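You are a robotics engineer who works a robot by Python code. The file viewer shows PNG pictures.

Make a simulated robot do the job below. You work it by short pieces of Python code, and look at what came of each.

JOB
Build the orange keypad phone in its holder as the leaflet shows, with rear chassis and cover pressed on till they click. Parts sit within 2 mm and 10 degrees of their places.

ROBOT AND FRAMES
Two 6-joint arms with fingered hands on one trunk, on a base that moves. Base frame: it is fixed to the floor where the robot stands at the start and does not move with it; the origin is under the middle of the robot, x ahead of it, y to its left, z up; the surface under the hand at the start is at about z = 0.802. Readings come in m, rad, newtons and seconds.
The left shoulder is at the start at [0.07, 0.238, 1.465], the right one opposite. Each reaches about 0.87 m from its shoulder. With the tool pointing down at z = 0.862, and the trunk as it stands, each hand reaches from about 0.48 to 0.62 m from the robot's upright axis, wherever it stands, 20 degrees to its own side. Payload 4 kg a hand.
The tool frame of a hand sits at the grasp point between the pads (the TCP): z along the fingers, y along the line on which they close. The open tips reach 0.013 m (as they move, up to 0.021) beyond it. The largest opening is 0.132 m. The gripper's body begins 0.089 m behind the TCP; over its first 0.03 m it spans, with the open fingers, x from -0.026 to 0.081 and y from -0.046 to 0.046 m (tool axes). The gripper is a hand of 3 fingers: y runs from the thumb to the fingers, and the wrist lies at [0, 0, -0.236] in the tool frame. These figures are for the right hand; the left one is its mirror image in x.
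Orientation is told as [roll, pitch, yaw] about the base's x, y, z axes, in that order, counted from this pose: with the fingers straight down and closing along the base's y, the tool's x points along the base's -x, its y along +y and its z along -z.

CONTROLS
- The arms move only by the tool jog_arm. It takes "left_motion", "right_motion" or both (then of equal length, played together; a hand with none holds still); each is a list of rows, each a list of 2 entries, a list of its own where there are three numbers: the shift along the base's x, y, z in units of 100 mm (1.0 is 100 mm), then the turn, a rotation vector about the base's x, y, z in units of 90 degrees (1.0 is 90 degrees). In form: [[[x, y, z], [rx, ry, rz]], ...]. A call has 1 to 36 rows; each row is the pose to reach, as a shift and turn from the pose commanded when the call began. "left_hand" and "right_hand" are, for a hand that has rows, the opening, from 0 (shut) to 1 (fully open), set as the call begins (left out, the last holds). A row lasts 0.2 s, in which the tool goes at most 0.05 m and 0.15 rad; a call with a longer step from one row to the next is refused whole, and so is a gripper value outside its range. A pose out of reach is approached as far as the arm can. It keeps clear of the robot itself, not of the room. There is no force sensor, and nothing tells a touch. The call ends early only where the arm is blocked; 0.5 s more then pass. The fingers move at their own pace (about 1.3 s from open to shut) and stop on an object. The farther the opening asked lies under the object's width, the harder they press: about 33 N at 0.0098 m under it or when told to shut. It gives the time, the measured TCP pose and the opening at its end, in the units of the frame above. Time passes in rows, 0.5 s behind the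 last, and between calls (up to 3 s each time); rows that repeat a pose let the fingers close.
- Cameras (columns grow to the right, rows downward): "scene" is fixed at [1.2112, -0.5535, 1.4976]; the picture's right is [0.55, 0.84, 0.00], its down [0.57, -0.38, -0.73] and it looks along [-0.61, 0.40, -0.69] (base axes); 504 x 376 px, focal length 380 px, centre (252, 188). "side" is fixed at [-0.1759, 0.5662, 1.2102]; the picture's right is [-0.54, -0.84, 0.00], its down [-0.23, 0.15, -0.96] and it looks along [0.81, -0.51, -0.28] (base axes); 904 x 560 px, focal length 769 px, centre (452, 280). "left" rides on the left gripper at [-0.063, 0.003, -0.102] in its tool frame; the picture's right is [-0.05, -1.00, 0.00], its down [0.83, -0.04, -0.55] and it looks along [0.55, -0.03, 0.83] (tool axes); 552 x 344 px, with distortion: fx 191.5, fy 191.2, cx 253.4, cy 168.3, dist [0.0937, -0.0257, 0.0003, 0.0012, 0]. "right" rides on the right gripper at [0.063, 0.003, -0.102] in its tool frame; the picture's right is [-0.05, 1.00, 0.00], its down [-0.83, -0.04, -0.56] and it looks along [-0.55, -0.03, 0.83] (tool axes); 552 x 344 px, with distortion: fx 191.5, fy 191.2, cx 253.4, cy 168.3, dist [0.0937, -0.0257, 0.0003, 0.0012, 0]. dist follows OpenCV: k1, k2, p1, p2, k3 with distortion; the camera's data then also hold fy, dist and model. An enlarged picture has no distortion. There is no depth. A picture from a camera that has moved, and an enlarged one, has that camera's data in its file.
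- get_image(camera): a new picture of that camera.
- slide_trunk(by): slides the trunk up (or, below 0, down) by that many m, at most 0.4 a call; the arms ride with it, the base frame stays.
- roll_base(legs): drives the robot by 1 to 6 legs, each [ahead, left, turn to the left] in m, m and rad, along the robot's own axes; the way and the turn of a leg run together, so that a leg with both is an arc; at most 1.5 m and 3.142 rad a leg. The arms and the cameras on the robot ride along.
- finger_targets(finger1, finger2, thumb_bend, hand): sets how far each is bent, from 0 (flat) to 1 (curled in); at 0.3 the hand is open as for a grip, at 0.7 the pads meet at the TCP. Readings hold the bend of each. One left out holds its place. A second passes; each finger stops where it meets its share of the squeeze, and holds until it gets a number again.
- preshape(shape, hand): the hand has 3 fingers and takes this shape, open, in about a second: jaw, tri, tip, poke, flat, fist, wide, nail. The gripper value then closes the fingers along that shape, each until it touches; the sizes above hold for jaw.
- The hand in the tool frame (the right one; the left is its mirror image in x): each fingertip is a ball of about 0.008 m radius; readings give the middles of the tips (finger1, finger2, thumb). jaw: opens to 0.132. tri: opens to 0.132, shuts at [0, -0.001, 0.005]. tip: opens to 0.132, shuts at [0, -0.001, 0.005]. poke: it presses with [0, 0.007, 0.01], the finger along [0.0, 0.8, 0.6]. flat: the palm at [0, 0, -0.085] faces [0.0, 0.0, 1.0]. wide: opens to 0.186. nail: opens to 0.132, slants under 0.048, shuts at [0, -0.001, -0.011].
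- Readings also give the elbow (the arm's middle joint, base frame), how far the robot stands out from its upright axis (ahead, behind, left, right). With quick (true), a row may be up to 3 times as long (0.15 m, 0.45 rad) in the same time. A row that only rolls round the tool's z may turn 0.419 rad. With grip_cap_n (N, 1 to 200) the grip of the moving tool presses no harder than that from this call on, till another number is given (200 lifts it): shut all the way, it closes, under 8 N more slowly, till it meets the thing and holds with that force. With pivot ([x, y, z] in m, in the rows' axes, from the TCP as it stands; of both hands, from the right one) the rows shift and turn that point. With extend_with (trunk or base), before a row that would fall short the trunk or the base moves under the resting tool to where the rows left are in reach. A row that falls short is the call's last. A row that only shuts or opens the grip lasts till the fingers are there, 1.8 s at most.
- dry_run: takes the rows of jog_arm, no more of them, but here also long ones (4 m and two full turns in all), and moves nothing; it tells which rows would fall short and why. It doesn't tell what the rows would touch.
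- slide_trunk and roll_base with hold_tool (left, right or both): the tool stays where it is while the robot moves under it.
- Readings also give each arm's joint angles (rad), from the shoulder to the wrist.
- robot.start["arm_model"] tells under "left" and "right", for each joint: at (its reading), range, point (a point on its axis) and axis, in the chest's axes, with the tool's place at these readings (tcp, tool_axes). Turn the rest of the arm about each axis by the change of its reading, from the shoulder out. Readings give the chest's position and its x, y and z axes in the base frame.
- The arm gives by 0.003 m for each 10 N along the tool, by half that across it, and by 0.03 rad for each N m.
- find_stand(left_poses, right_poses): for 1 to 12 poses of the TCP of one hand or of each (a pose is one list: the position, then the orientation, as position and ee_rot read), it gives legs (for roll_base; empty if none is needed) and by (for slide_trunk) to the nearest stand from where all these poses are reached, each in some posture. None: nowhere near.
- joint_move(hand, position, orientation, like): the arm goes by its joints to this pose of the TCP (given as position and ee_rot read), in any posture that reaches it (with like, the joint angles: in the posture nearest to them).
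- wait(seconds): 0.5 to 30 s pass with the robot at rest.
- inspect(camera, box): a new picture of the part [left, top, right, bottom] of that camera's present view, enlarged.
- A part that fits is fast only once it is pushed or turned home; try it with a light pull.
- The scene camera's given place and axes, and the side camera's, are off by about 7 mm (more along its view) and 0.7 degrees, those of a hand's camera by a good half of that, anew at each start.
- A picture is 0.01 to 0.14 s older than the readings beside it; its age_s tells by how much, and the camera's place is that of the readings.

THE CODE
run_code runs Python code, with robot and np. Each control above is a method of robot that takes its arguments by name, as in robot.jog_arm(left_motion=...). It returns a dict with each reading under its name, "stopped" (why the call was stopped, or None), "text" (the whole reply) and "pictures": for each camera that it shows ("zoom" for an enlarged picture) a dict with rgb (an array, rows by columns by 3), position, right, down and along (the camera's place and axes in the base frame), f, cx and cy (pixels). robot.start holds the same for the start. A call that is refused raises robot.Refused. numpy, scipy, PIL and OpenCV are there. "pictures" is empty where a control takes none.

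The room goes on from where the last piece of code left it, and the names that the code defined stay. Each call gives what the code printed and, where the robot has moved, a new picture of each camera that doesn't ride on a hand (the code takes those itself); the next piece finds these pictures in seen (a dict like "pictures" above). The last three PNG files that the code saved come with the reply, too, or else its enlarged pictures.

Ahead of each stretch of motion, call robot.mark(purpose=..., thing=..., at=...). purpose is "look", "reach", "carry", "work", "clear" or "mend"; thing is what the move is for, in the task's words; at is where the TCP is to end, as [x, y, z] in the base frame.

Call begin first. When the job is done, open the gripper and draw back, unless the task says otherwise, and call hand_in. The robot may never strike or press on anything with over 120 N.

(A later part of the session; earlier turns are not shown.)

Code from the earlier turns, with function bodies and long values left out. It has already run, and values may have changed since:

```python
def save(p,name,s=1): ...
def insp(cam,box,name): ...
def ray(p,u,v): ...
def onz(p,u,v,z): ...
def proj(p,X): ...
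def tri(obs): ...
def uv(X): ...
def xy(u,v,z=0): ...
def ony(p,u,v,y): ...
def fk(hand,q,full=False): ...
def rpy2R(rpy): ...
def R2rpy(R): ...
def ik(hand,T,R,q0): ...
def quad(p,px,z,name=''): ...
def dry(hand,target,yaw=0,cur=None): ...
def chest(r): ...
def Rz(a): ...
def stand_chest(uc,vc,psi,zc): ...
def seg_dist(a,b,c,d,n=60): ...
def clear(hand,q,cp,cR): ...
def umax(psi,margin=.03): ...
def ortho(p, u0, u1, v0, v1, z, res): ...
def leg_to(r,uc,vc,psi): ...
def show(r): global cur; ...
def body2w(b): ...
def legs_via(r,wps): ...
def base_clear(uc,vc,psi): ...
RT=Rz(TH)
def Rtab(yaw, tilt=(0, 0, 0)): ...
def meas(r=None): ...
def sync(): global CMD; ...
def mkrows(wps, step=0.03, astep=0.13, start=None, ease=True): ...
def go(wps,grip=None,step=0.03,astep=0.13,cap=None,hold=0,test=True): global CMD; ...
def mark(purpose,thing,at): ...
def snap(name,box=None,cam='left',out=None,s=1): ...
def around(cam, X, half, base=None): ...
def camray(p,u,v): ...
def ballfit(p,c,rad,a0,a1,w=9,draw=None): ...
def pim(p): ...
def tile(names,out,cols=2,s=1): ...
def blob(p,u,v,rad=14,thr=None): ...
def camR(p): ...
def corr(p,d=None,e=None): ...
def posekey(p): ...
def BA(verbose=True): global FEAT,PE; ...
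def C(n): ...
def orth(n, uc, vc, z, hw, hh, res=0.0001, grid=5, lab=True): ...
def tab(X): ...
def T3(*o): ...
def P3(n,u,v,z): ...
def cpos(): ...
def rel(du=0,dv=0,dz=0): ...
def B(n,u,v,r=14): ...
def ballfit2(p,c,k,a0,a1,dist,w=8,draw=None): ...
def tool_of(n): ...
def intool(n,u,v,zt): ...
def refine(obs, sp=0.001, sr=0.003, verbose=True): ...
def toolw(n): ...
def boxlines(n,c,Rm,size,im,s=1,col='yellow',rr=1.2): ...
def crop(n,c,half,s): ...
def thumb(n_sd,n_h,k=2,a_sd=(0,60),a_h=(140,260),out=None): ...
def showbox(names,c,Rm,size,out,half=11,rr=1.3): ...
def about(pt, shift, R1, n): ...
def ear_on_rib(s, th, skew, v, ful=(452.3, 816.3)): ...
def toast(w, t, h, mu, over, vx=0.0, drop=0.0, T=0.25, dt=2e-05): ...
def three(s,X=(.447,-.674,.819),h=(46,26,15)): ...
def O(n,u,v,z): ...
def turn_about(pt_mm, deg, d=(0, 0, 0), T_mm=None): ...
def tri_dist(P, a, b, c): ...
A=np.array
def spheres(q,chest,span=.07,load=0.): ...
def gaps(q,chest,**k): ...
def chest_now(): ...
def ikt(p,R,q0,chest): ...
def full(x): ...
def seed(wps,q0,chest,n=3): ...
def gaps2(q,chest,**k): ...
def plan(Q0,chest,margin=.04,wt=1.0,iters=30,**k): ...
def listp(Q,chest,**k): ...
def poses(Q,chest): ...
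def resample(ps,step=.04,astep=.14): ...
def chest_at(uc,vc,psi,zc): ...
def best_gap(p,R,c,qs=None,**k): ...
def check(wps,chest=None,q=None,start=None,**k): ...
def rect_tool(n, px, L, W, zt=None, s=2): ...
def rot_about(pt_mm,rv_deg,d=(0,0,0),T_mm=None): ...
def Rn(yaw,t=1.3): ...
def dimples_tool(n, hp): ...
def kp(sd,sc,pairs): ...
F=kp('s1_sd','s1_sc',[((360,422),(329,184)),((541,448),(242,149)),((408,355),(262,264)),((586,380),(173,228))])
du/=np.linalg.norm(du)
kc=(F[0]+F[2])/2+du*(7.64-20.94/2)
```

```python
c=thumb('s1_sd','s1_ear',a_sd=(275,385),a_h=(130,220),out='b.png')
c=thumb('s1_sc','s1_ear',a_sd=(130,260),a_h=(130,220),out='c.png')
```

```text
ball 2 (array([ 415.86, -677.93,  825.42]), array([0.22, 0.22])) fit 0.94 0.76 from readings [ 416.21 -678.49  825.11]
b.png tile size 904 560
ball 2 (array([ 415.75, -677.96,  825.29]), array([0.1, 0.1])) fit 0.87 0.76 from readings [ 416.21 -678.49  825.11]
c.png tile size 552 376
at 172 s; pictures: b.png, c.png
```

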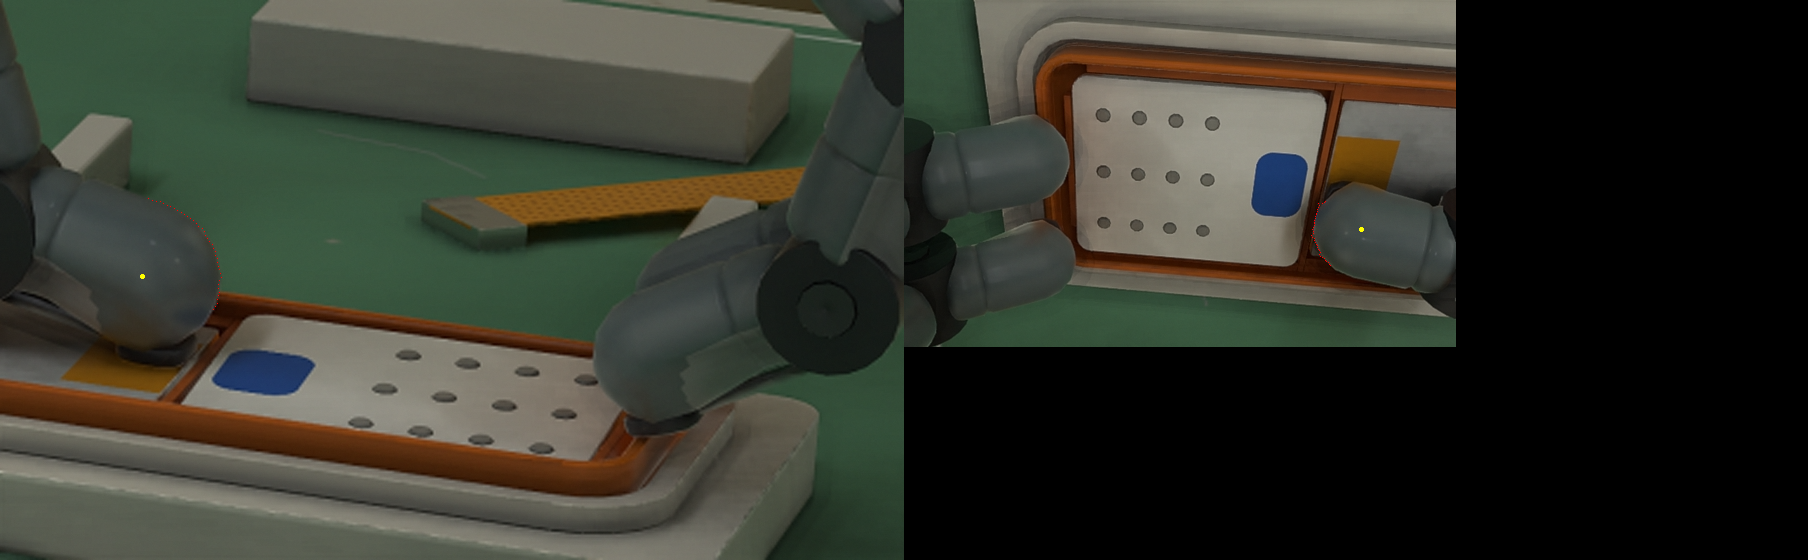

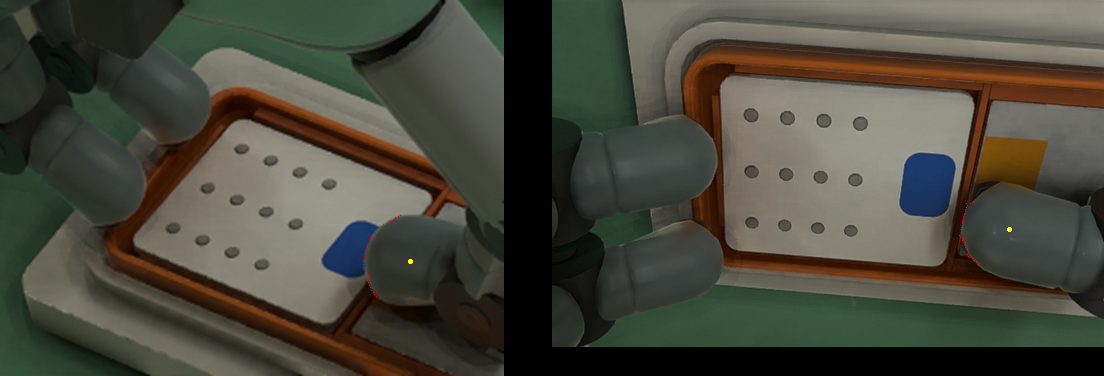

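```python
mark('work','keypad (slide it off the rib into its pocket)',cpos()+[-.028,.003,-.001])
r=go([(rel(0,0,4.5),None),(rel(-3,0,5),None),(rel(-28,0,5),None,.013),(rel(-28,0,4),None),(rel(-28,0,0.3),None,.002),(rel(-28,0,0.3),None),(rel(-28,2.6,0.2),None,.0013),(rel(-28,2.8,-1.2),None)],hold=1)
snap('s2_ear',around('left',(.383,-.672,.82),100),out='a.png',s=2)
snap('s2_sd',around('side',(.383,-.674,.82),32),cam='side',out='b.png')
snap('s2_sc',around('scene',(.383,-.674,.82),22),cam='scene',out='c.png')
```

```text
t 174.8 stopped None | base uv [ 0.1385 -0.4579] psi -90.02 chest [ 0.139  -0.4588  1.4735]
 L uv [ 0.3539 -0.6751  0.8154] rpy [ 3.6669  0.1146 89.8357] w 0.0445 q [-0.546, -0.023, 0.0, 1.775, 0.047, -1.223, -1.6]
 tips [[-0.0126, 0.031, -0.0104], [0.0123, 0.0303, -0.0103], [0.0, -0.0324, -0.0114]] [0.6, 0.59, 0.42] nail
 cmd-meas mm [ 0.0648 -0.8397 -1.8852] rows 13
at 175 s; pictures: scene, side, a.png, b.png, c.png
```

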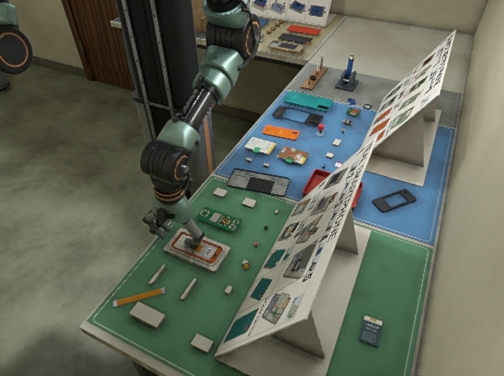

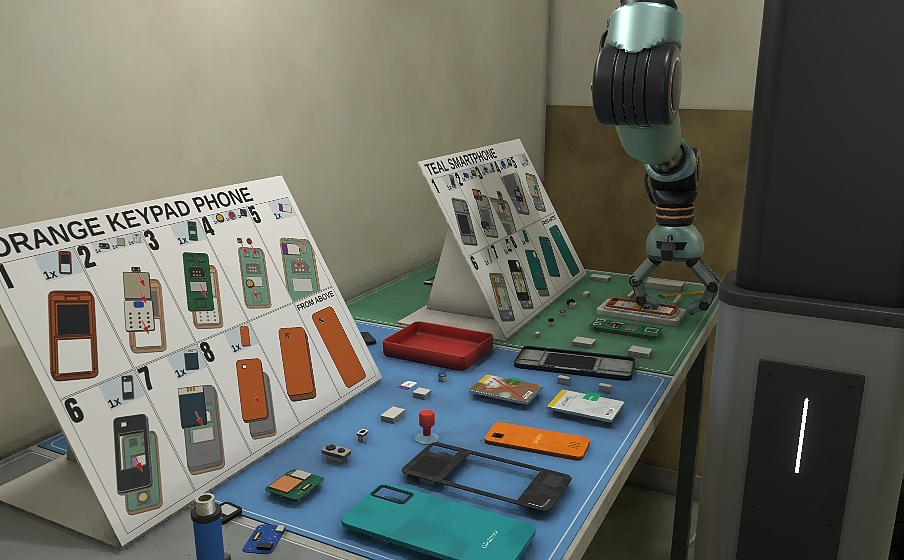

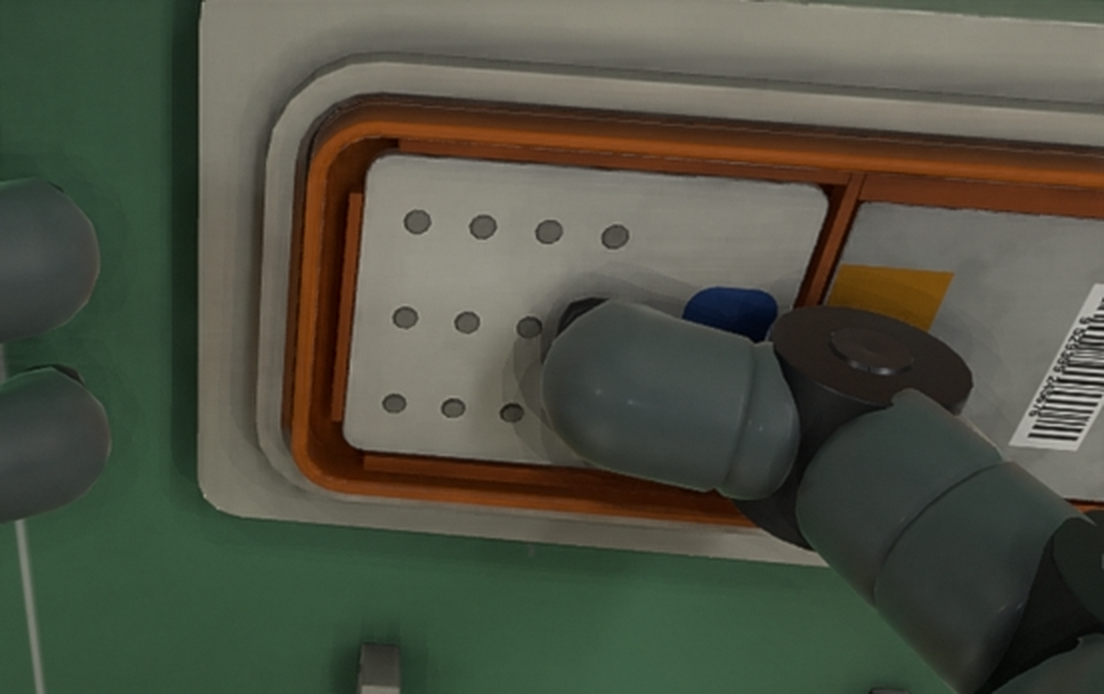

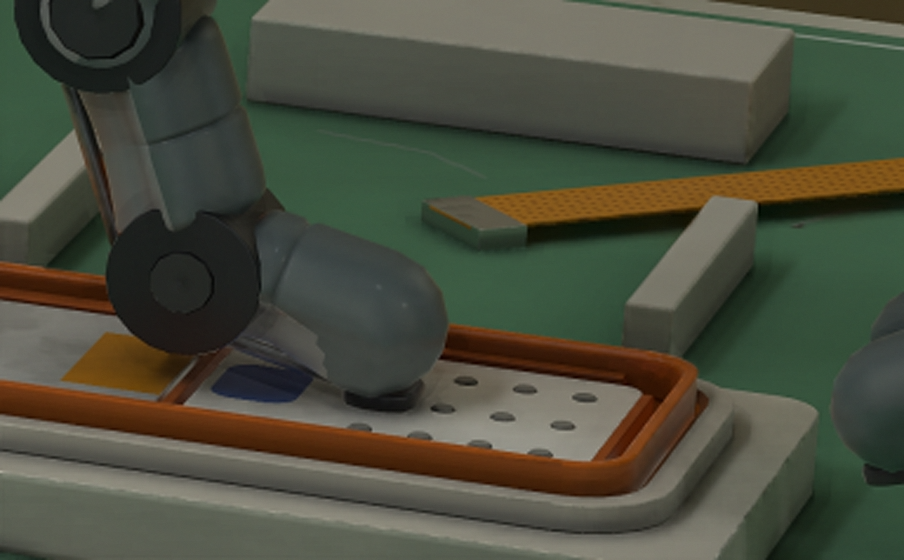

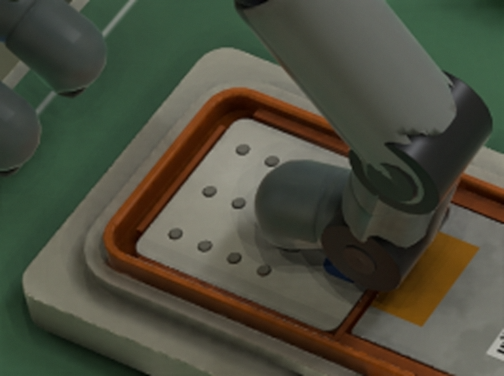

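```python
F=kp('s2_sd','s2_sc',[((562,426),(209,191)),((465,381),(235,258)),((583,398),(176,233)),((442,408),(238,203))][:3])
snap('bd_sd',around('side',(.41,-.573,.81),44),cam='side',out='a.png')
snap('bd_sc',around('scene',(.41,-.573,.81),26),cam='scene',out='b.png',s=2)
snap('bd_h',around('left',(.405,-.573,.81),115),out='c.png',s=2)
```

```text
[[ 364.95 -673.98  815.47]
 [ 378.75 -685.99  815.52]
 [ 364.86 -685.82  815.56]]
at 175 s; pictures: a.png, b.png, c.png
```

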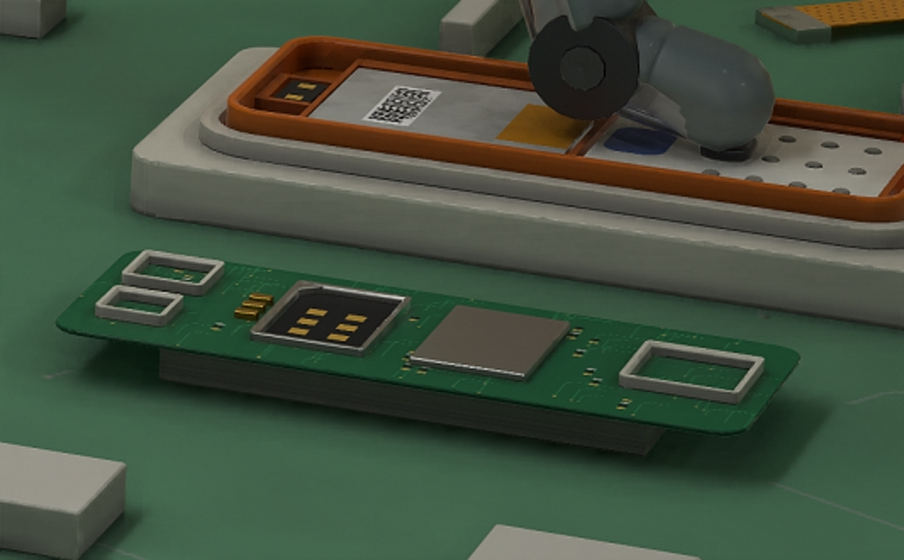

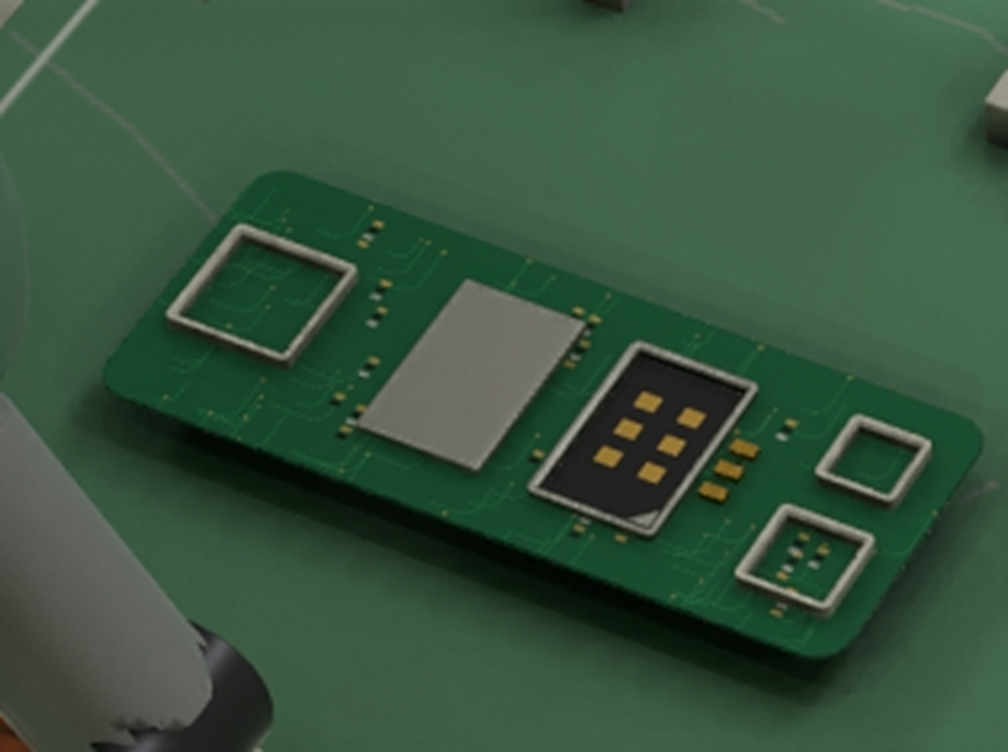

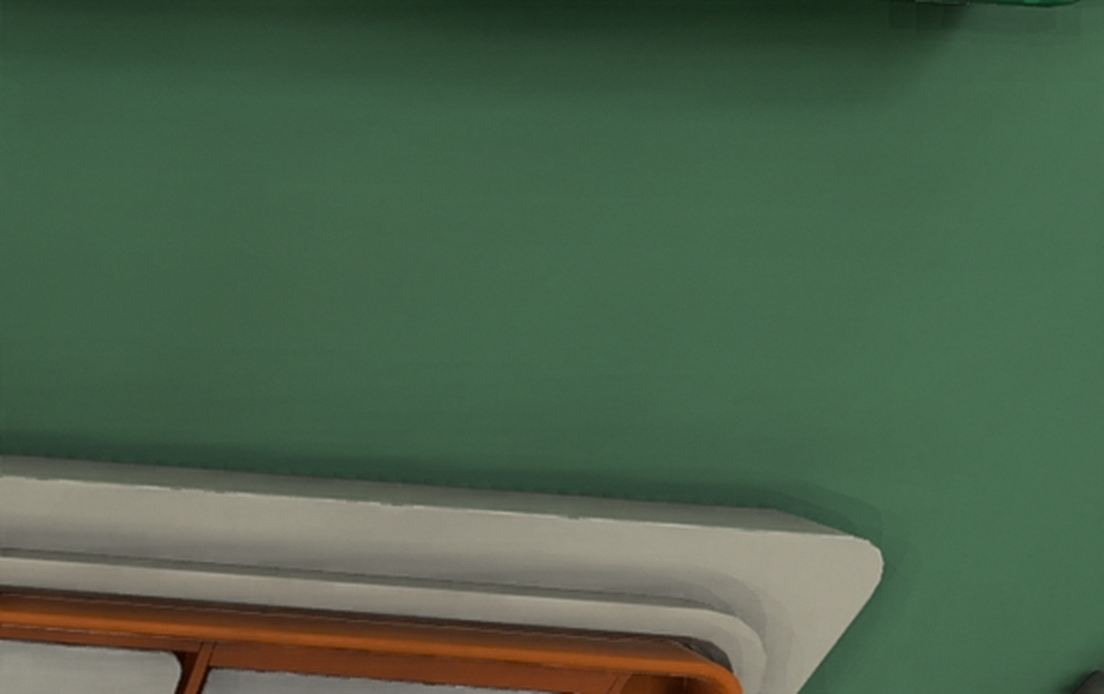

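```python
def TT(a,b,sd='bd_sd',sc='bd_sc'): return T3((sd,*a),(sc,b[0]/2,b[1]/2))
for n,a,b in [('shield +u+v',(411,357),(586,322)),('shield -u+v',(526,374),(470,279)),('shield -u-v',(571,320),(358,426)),('shield +u-v',(454,305),(479,469)),
  ('big -u+v',(744,393),(240,223)),('big +u-v',(647,341),(290,365)),('big +u+v',(618,374),(359,267)),('big -u-v',(765,358),(165,317)),
  ('cam +u+v',(95,305),(933,437)),('cam -u-v',(183,295),(815,472)),('vib +u-v',(142,251),(832,613)),('vib -u+v',(207,284),(786,504)),
  ('sim +u+v',(250,329),(759,385)),('sim -u-v',(411,297),(529,490)),('pad',(299,331),(691,419)),('pad',(355,319),(608,457)),('smd',(625,402),(377,224))]:
    print(n,TT(a,b))
orth('bd_sc',.409,-.573,.8107,.058,.028,res=0.0001).save('a.png')
snap('bd_sd2',around('side',(.37,-.56,.81),14),cam='side',out='b.png')
```

```text
shield +u+v (array([ 408.19, -560.38,  811.96]), array([0., 0.]))
shield -u+v (array([ 390.81, -560.27,  811.98]), array([0.29, 0.29]))
shield -u-v (array([ 390.78, -588.23,  812.07]), array([0.26, 0.26]))
shield +u-v (array([ 408.5 , -587.82,  811.97]), array([0.17, 0.17]))
big -u+v (array([ 359.2 , -564.87,  812.54]), array([0.44, 0.44]))
big +u-v (array([ 377.85, -583.14,  812.26]), array([0.25, 0.25]))
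big +u+v (array([ 377.67, -565.05,  812.67]), array([0.08, 0.08]))
big -u-v (array([ 359.62, -583.04,  812.51]), array([0.02, 0.02]))
cam +u+v (array([ 457.54, -559.51,  812.9 ]), array([0.1, 0.1]))
cam -u-v (array([ 446.88, -570.88,  812.75]), array([0.1, 0.1]))
vib +u-v (array([ 459.25, -589.98,  812.4 ]), array([0.01, 0.01]))
vib -u+v (array([ 445.51, -577.21,  812.78]), array([0.51, 0.51]))
sim +u+v (array([ 433.4 , -560.76,  812.38]), array([0.01, 0.01]))
sim -u-v (array([ 415.63, -588.23,  812.01]), array([0.07, 0.07]))
pad (array([ 427.64, -568.18,  810.69]), array([0.05, 0.05]))
pad (array([ 421.41, -578.14,  810.6 ]), array([0.19, 0.19]))
smd (array([ 374.79, -556.47,  811.29]), array([0.23, 0.23]))
at 175 s; pictures: a.png, b.png
```

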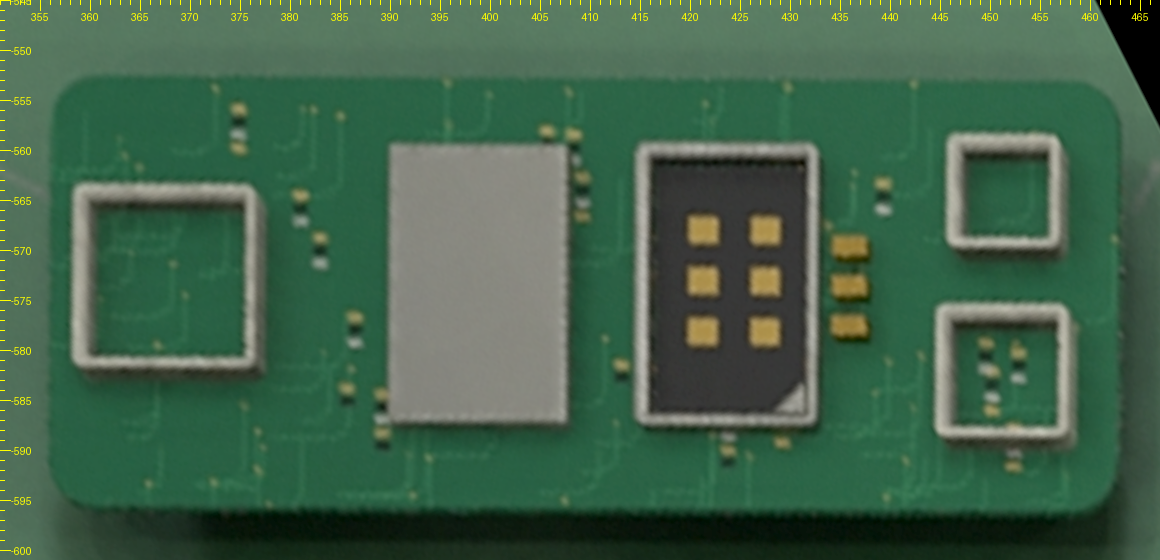

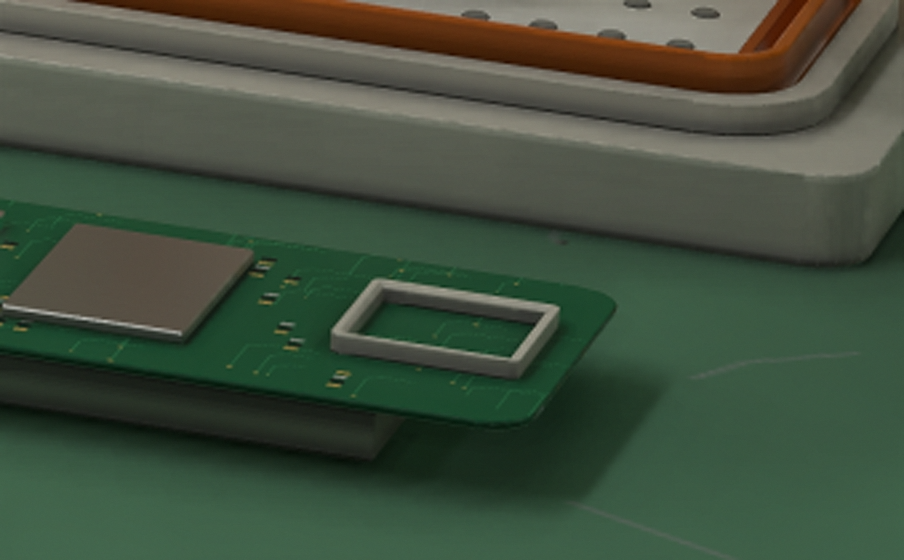

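```python
mark('reach','board',(.4113,-.5752,.806))
r=go([(rel(0,0,10),None)])
r=go([((.372,-.645,.842),Rn(-215)),((.400,-.595,.842),Rn(-135)),((.4113,-.5752,.826),Rn(-90.4,.7)),((.4113,-.5752,.8135),None,.007)],astep=.148,grip=.315,hold=1)
snap('t1_ear',around('left',(.412,-.574,.812),100),out='a.png',s=2)
snap('t1_sd',around('side',(.412,-.574,.815),36),cam='side',out='b.png')
snap('t1_sc',around('scene',(.41,-.674,.816),32),cam='scene',out='c.png',s=2)
```

```text
t 175.4 stopped None | base uv [ 0.1385 -0.4579] psi -90.02 chest [ 0.1389 -0.4587  1.4735]
 L uv [ 0.354  -0.6749  0.8253] rpy [ 3.6669  0.2292 89.8357] w 0.048 q [-0.559, -0.026, 0.0, 1.815, 0.045, -1.251, -1.6]
 tips [[-0.0126, 0.031, -0.0104], [0.0123, 0.0303, -0.0103], [0.0, -0.033, -0.0118]] [0.6, 0.59, 0.42] nail
 cmd-meas mm [-0.037  -1.0118 -1.7852] rows 1
t 180.7 stopped None | base uv [ 0.1385 -0.4579] psi -90.02 chest [ 0.1391 -0.4585  1.4735]
 L uv [ 0.4117 -0.5734  0.8147] rpy [  0.7448   0.1146 -90.646 ] w 0.0396 q [-0.815, 0.122, 0.0, 1.864, 0.08, -1.051, 1.607]
 tips [[-0.0121, 0.0294, -0.0108], [0.0122, 0.0288, -0.011], [-0.0006, -0.0304, -0.0126]] [0.62, 0.62, 0.43] nail
 cmd-meas mm [-0.4298 -1.7558 -1.2   ] rows 26
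at 181 s; pictures: scene, side, a.png, b.png, c.png
```

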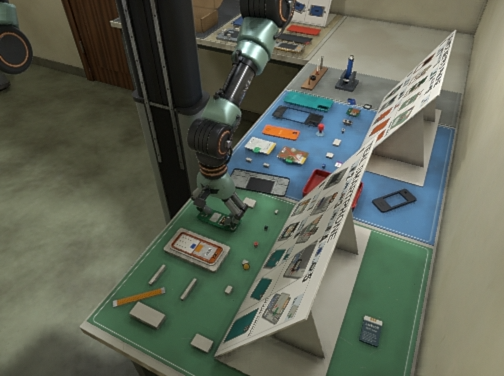

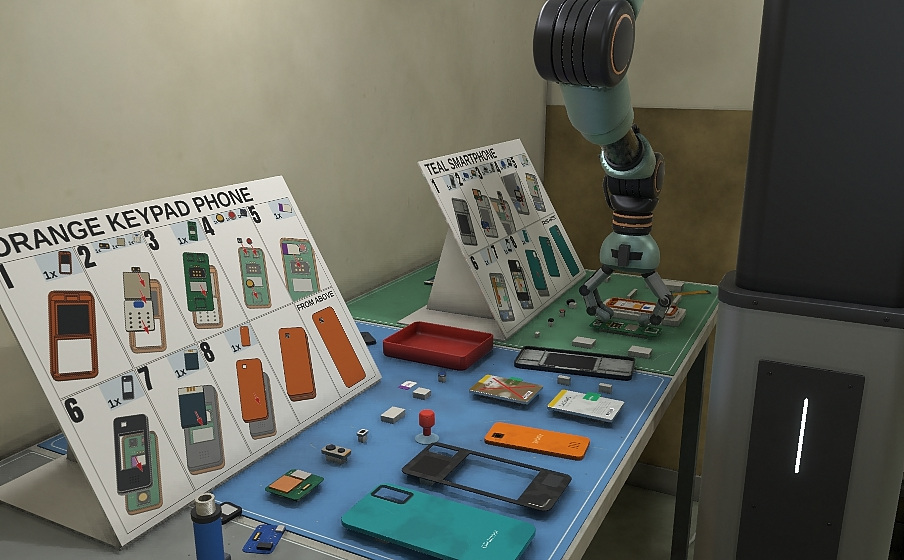

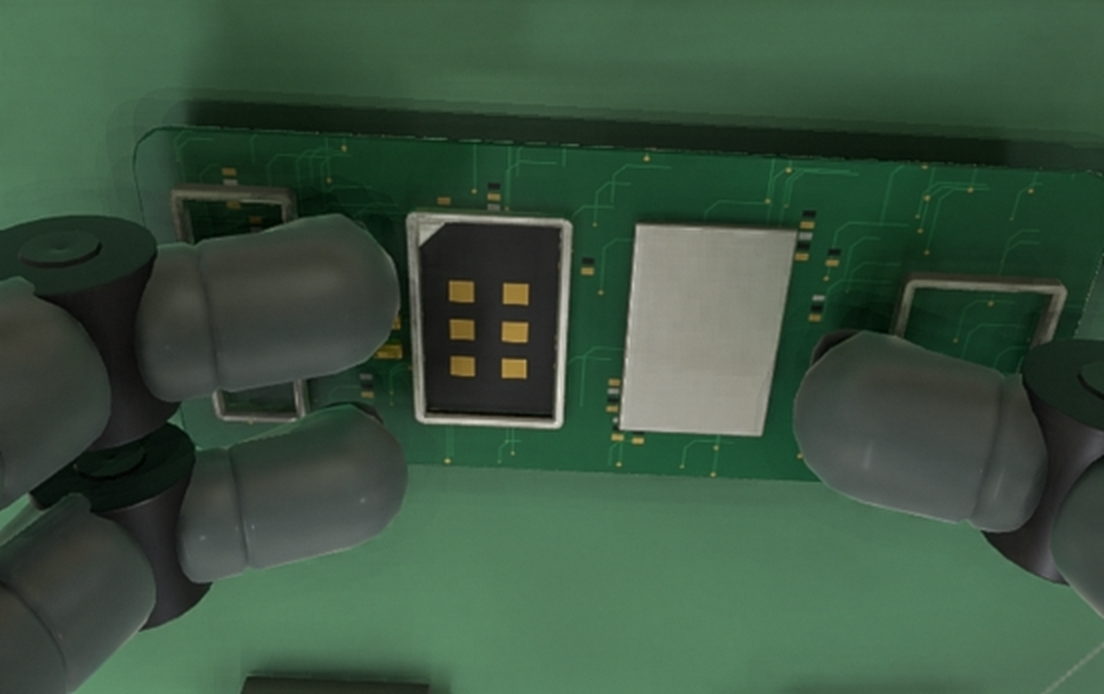

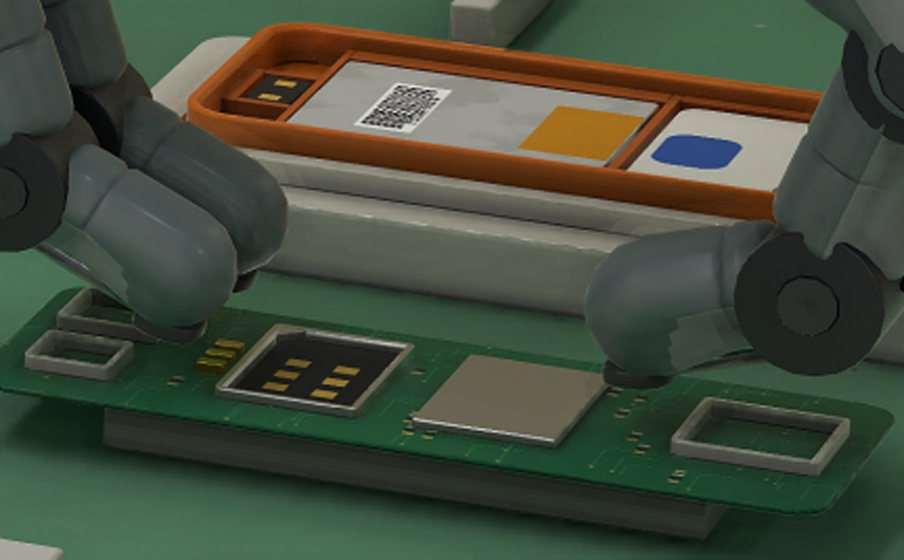

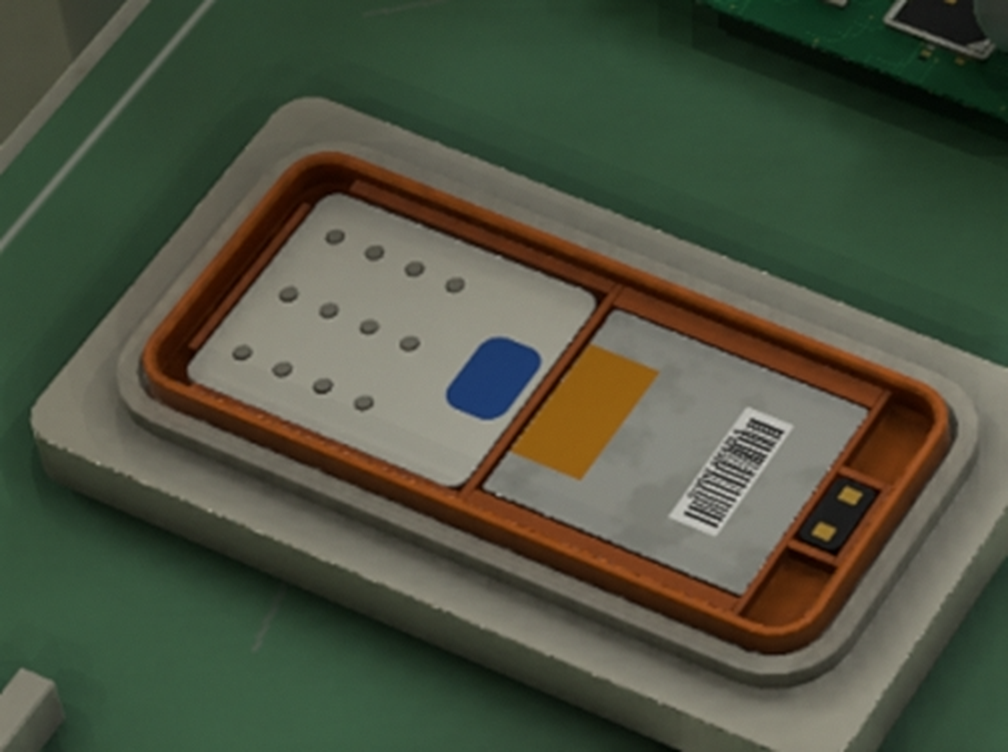

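```python
BF={'pad1':(427.64,-568.18,810.65),'pad6':(421.41,-578.14,810.65),'sh1':(408.3,-560.35,812.0),'sh2':(390.75,-560.2,812.0),'sh3':(390.65,-588.1,812.0),'sh4':(408.3,-588.1,812.0)}
refine([('t1_ear',BF['pad1'],*B('t1_ear',462/2,366/2,9)[1:]),('t1_ear',BF['pad6'],*B('t1_ear',516/2,294/2,9)[1:]),('t1_ear',BF['sh1'],620/2,431/2),('t1_ear',BF['sh2'],763/2,436/2),('t1_ear',BF['sh3'],798/2,230/2),('t1_ear',BF['sh4'],635/2,224/2)])
T,R=toolw('t1_ear'); print(tab(T)); 
tl=lambda X:(R.T@(RT@A(X)/1000-T)*1000).round(2)
zt=tl((412,-574,812.3))[2]
print('shield edge',tl((390.7,-574.2,812)),'sim edge',intool('t1_ear',407/2,222/2,zt-.3),intool('t1_ear',415/2,415/2,zt-.3),'big',intool('t1_ear',905/2,285/2,zt),'vib',intool('t1_ear',291/2,195/2,zt-.5),'spring',intool('t1_ear',390/2,352/2,zt+.5))
print('thumb nail front',intool('t1_ear',812/2,360/2,-3.6),'f2',intool('t1_ear',381/2,418/2,-3.0))
c=thumb('t1_sd','t1_ear',a_sd=(150,270),a_h=(130,220)); c=thumb('t1_sd','t1_ear',k=1,a_sd=(-60,50),a_h=(-60,70))
orth('t1_sc',.408,-.674,.8187,.062,.028,res=0.0001).save('a.png')
```

```text
pose fix [2.23 0.16 1.22] [ 0.02  0.03 -0.08] res [-0.2 -0.5 -0.6 -0.1 -0.1  0.2 -0.3  1.1  0.2  0.   0.4 -0.3]
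[ 411.72 -573.22  815.22]
shield edge [ -1.2  -21.05   2.98] sim edge [-14.0938  21.3754   2.62  ] [11.2066 21.3446  2.62  ] big [ -9.045 -33.934   2.92 ] vib [-16.6933  33.5309   2.42  ] spring [ 2.9264 24.0945  3.42  ]
thumb nail front [ -2.6875 -23.3818  -3.6   ] f2 [ 7.9015 24.4272 -3.    ]
ball 2 (array([ 381.94, -573.82,  826.6 ]), array([0.23, 0.23])) fit 1.55 0.5 from readings [ 381.18 -573.56  827.47]
ball 1 (array([ 440.18, -562.86,  826.31]), array([0.03, 0.03])) fit 0.44 0.52 from readings [ 440.52 -561.35  826.59]
at 181 s; pictures: a.png
```

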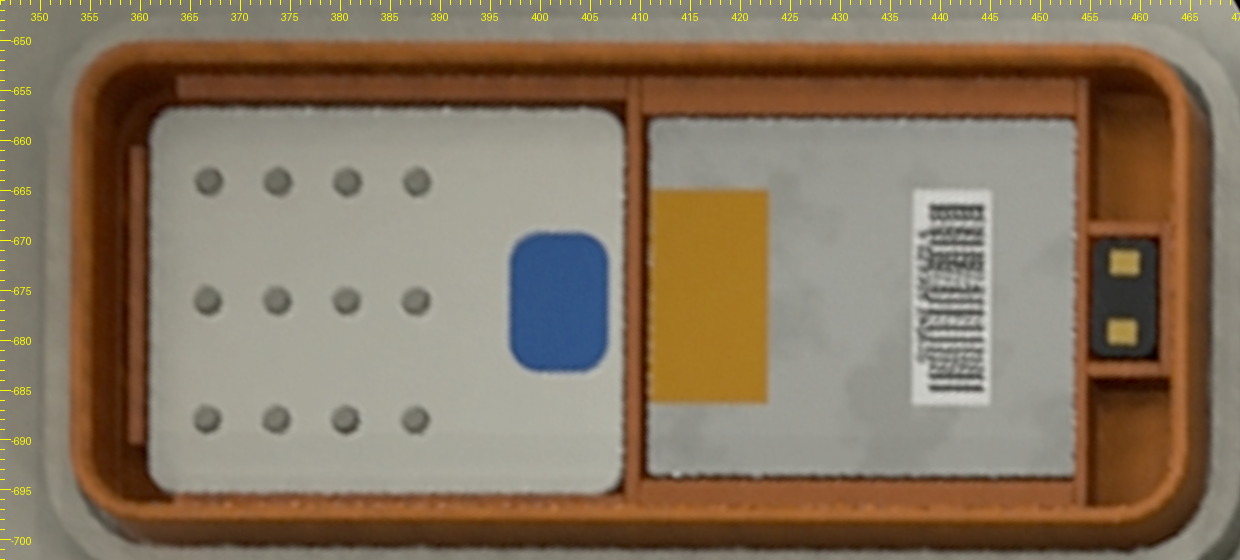

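```python
r=go([(rel(-0.2,-0.6,-7.7),None,0.0026)],hold=1)
snap('t2_ear',around('left',(.412,-.574,.812),100),out='a.png',s=2)
snap('t2_sd',around('side',(.412,-.574,.813),33),cam='side',out='b.png')
```

```text
t 182.0 stopped None | base uv [ 0.1386 -0.4578] psi -90.02 chest [ 0.1388 -0.4584  1.4739]
 L uv [ 0.4089 -0.5747  0.8074] rpy [  0.5157   0.1146 -90.8179] w 0.0409 q [-0.803, 0.122, 0.0, 1.838, 0.087, -1.035, 1.6]
 tips [[-0.0121, 0.0294, -0.0108], [0.0122, 0.0288, -0.011], [0.0, -0.0297, -0.0135]] [0.62, 0.62, 0.44] nail
 cmd-meas mm [ 2.1921 -1.1202 -1.6   ] rows 4
at 182 s; pictures: scene, side, a.png, b.png
```

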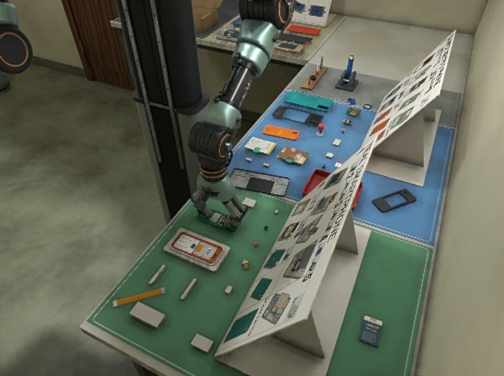

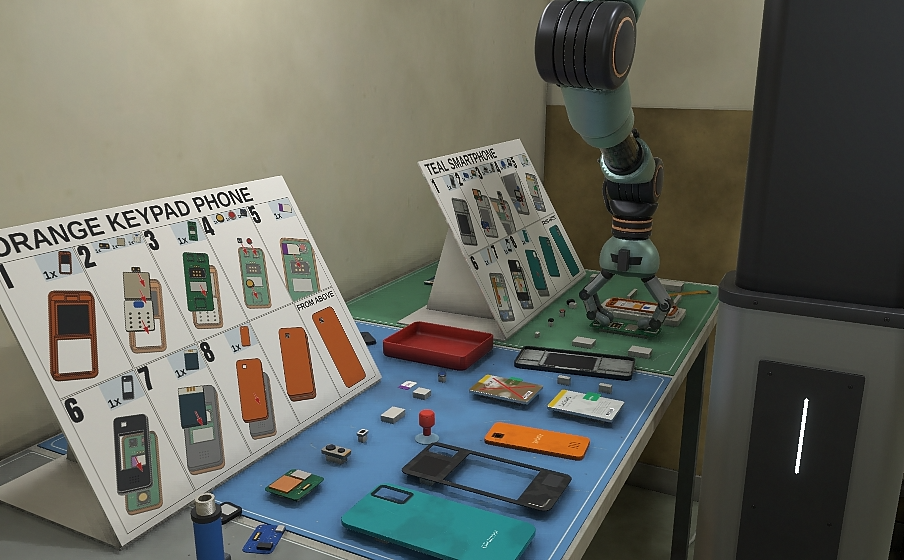

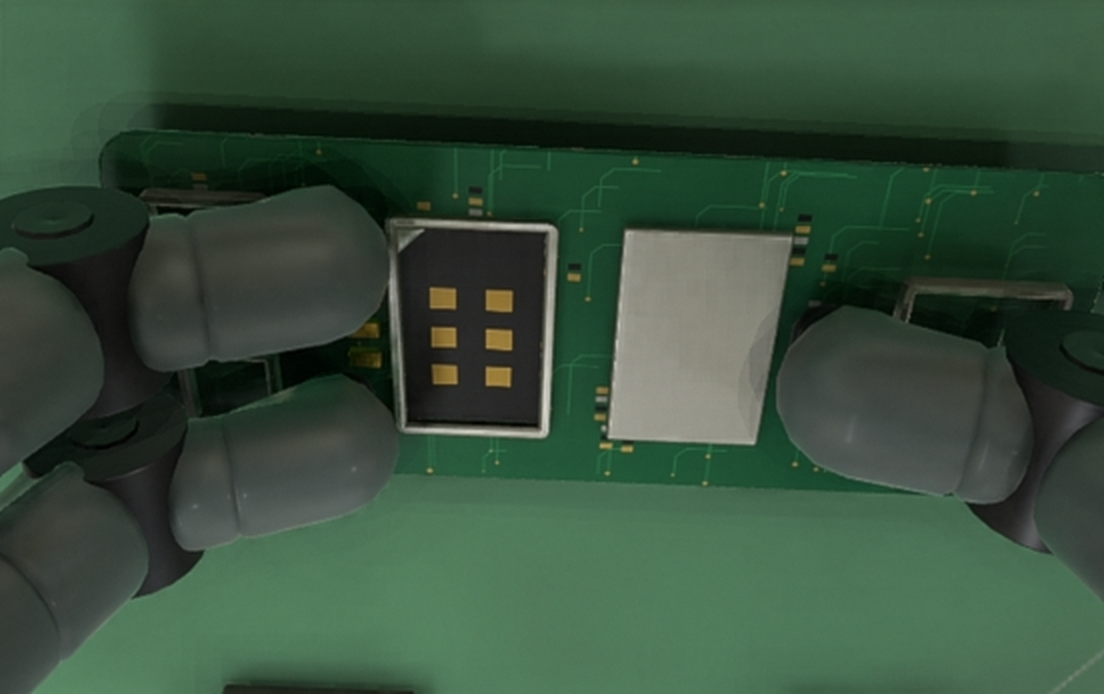

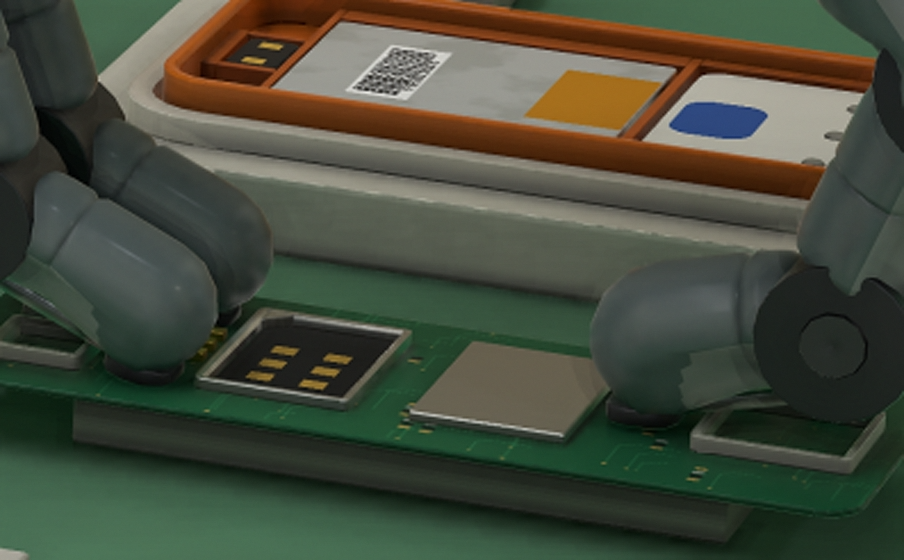

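```python
r=go([(rel(0,0,0),None)],grip=0,cap=8,hold=3)
snap('t3_ear',around('left',(.412,-.574,.812),100),out='a.png',s=2)
snap('t3_sd',around('side',(.412,-.574,.813),26),cam='side',out='b.png')
```

```text
t 183.0 stopped None | base uv [ 0.1385 -0.4579] psi -90.02 chest [ 0.1388 -0.4585  1.4739]
 L uv [ 0.4094 -0.5746  0.807 ] rpy [  0.6303   0.1146 -90.8179] w 0.0366 q [-0.803, 0.122, 0.0, 1.836, 0.086, -1.033, 1.602]
 tips [[-0.0118, 0.0263, -0.0107], [0.0119, 0.0258, -0.0111], [-0.0001, -0.028, -0.0129]] [0.64, 0.64, 0.45] nail
 cmd-meas mm [ 1.6951 -1.1748 -1.2   ] rows 4
at 183 s; pictures: scene, side, a.png, b.png
```

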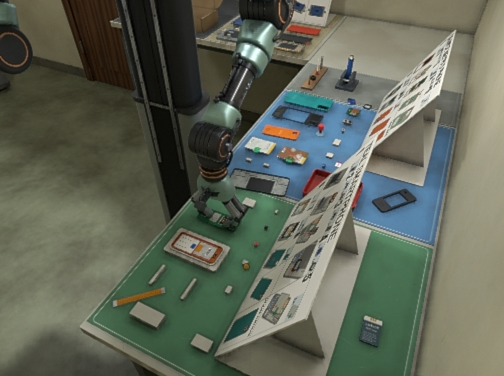

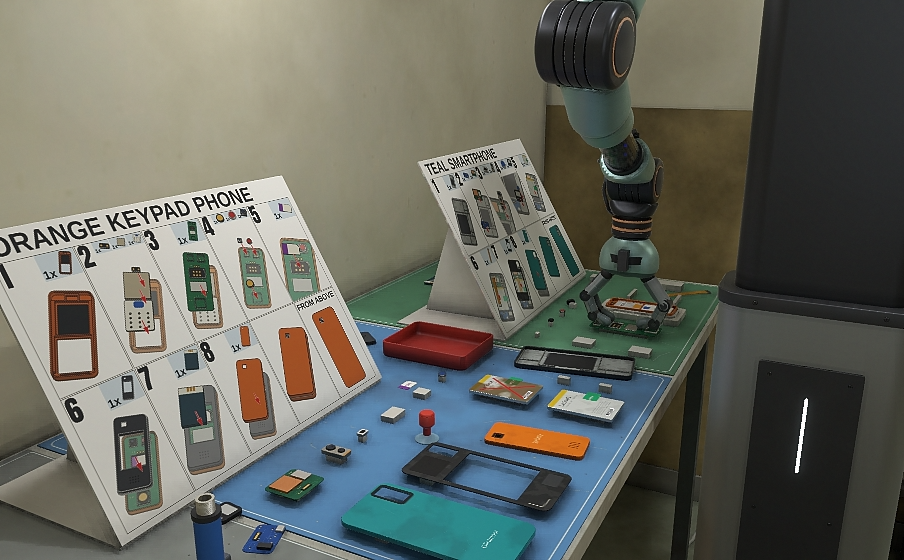

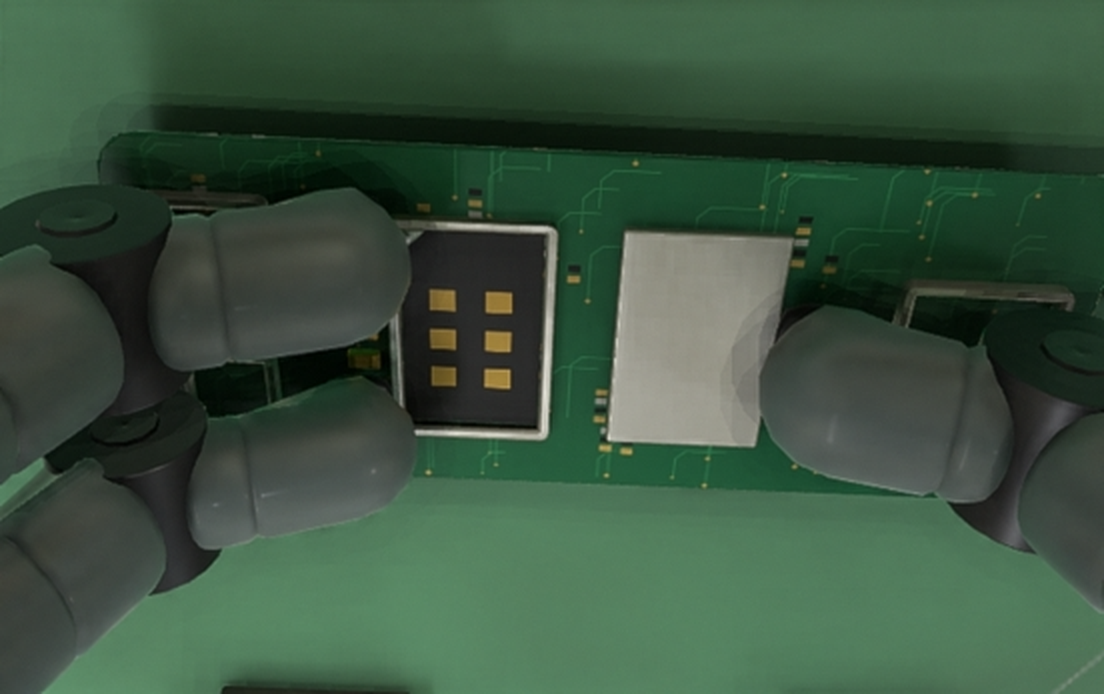

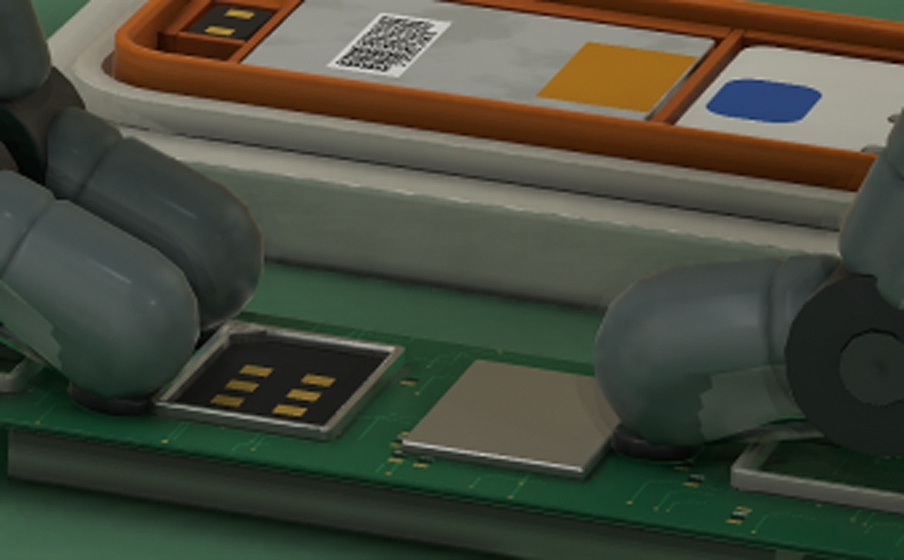

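```python
mark('carry','board',cpos()+[-.0011,-.0998,.007])
p0=cpos()
r=go([(rel(0,0,16),None,.008)])
snap('t4_sd',around('side',(.41,-.574,.826),44),cam='side',out='d.png')
if r['left_width']>.03:
    r=go([(p0+[0,-.02,.020],None,.012),(p0+[-.0011,-.085,.020],Rn(-90.2,.7),.018),(p0+[-.0011,-.0998,.016],None,.010),(p0+[-.0011,-.0998,.0125],None)],hold=1)
    snap('t5_ear',around('left',(.408,-.68,.82),135),out='a.png',s=2)
    snap('t5_sd',around('side',(.408,-.674,.82),48),cam='side',out='b.png')
    snap('t5_sc',around('scene',(.408,-.674,.82),32),cam='scene',out='c.png',s=2)
```

```text
t 184.0 stopped None | base uv [ 0.1385 -0.4579] psi -90.02 chest [ 0.1391 -0.4586  1.4739]
 L uv [ 0.4117 -0.5737  0.8216] rpy [  0.8594   0.1146 -90.4741] w 0.0352 q [-0.829, 0.129, 0.0, 1.899, 0.084, -1.07, 1.613]
 tips [[-0.0125, 0.0253, -0.0109], [0.012, 0.025, -0.0116], [-0.0004, -0.0284, -0.0117]] [0.64, 0.64, 0.46] nail
 cmd-meas mm [-0.6141 -2.1327  0.2   ] rows 2
t 186.0 stopped None | base uv [ 0.1385 -0.4579] psi -90.02 chest [ 0.1399 -0.4591  1.4733]
 L uv [ 0.4097 -0.6752  0.8198] rpy [  0.573    0.2865 -90.1303] w 0.0352 q [-0.55, 0.108, 0.0, 1.791, 0.084, -1.241, 1.595]
 tips [[-0.0125, 0.0253, -0.0109], [0.012, 0.025, -0.0116], [-0.0004, -0.0284, -0.0117]] [0.64, 0.64, 0.46] nail
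 cmd-meas mm [ 0.3342 -0.442  -1.5   ] rows 10
at 186 s; pictures: scene, side, a.png, b.png, c.png
```

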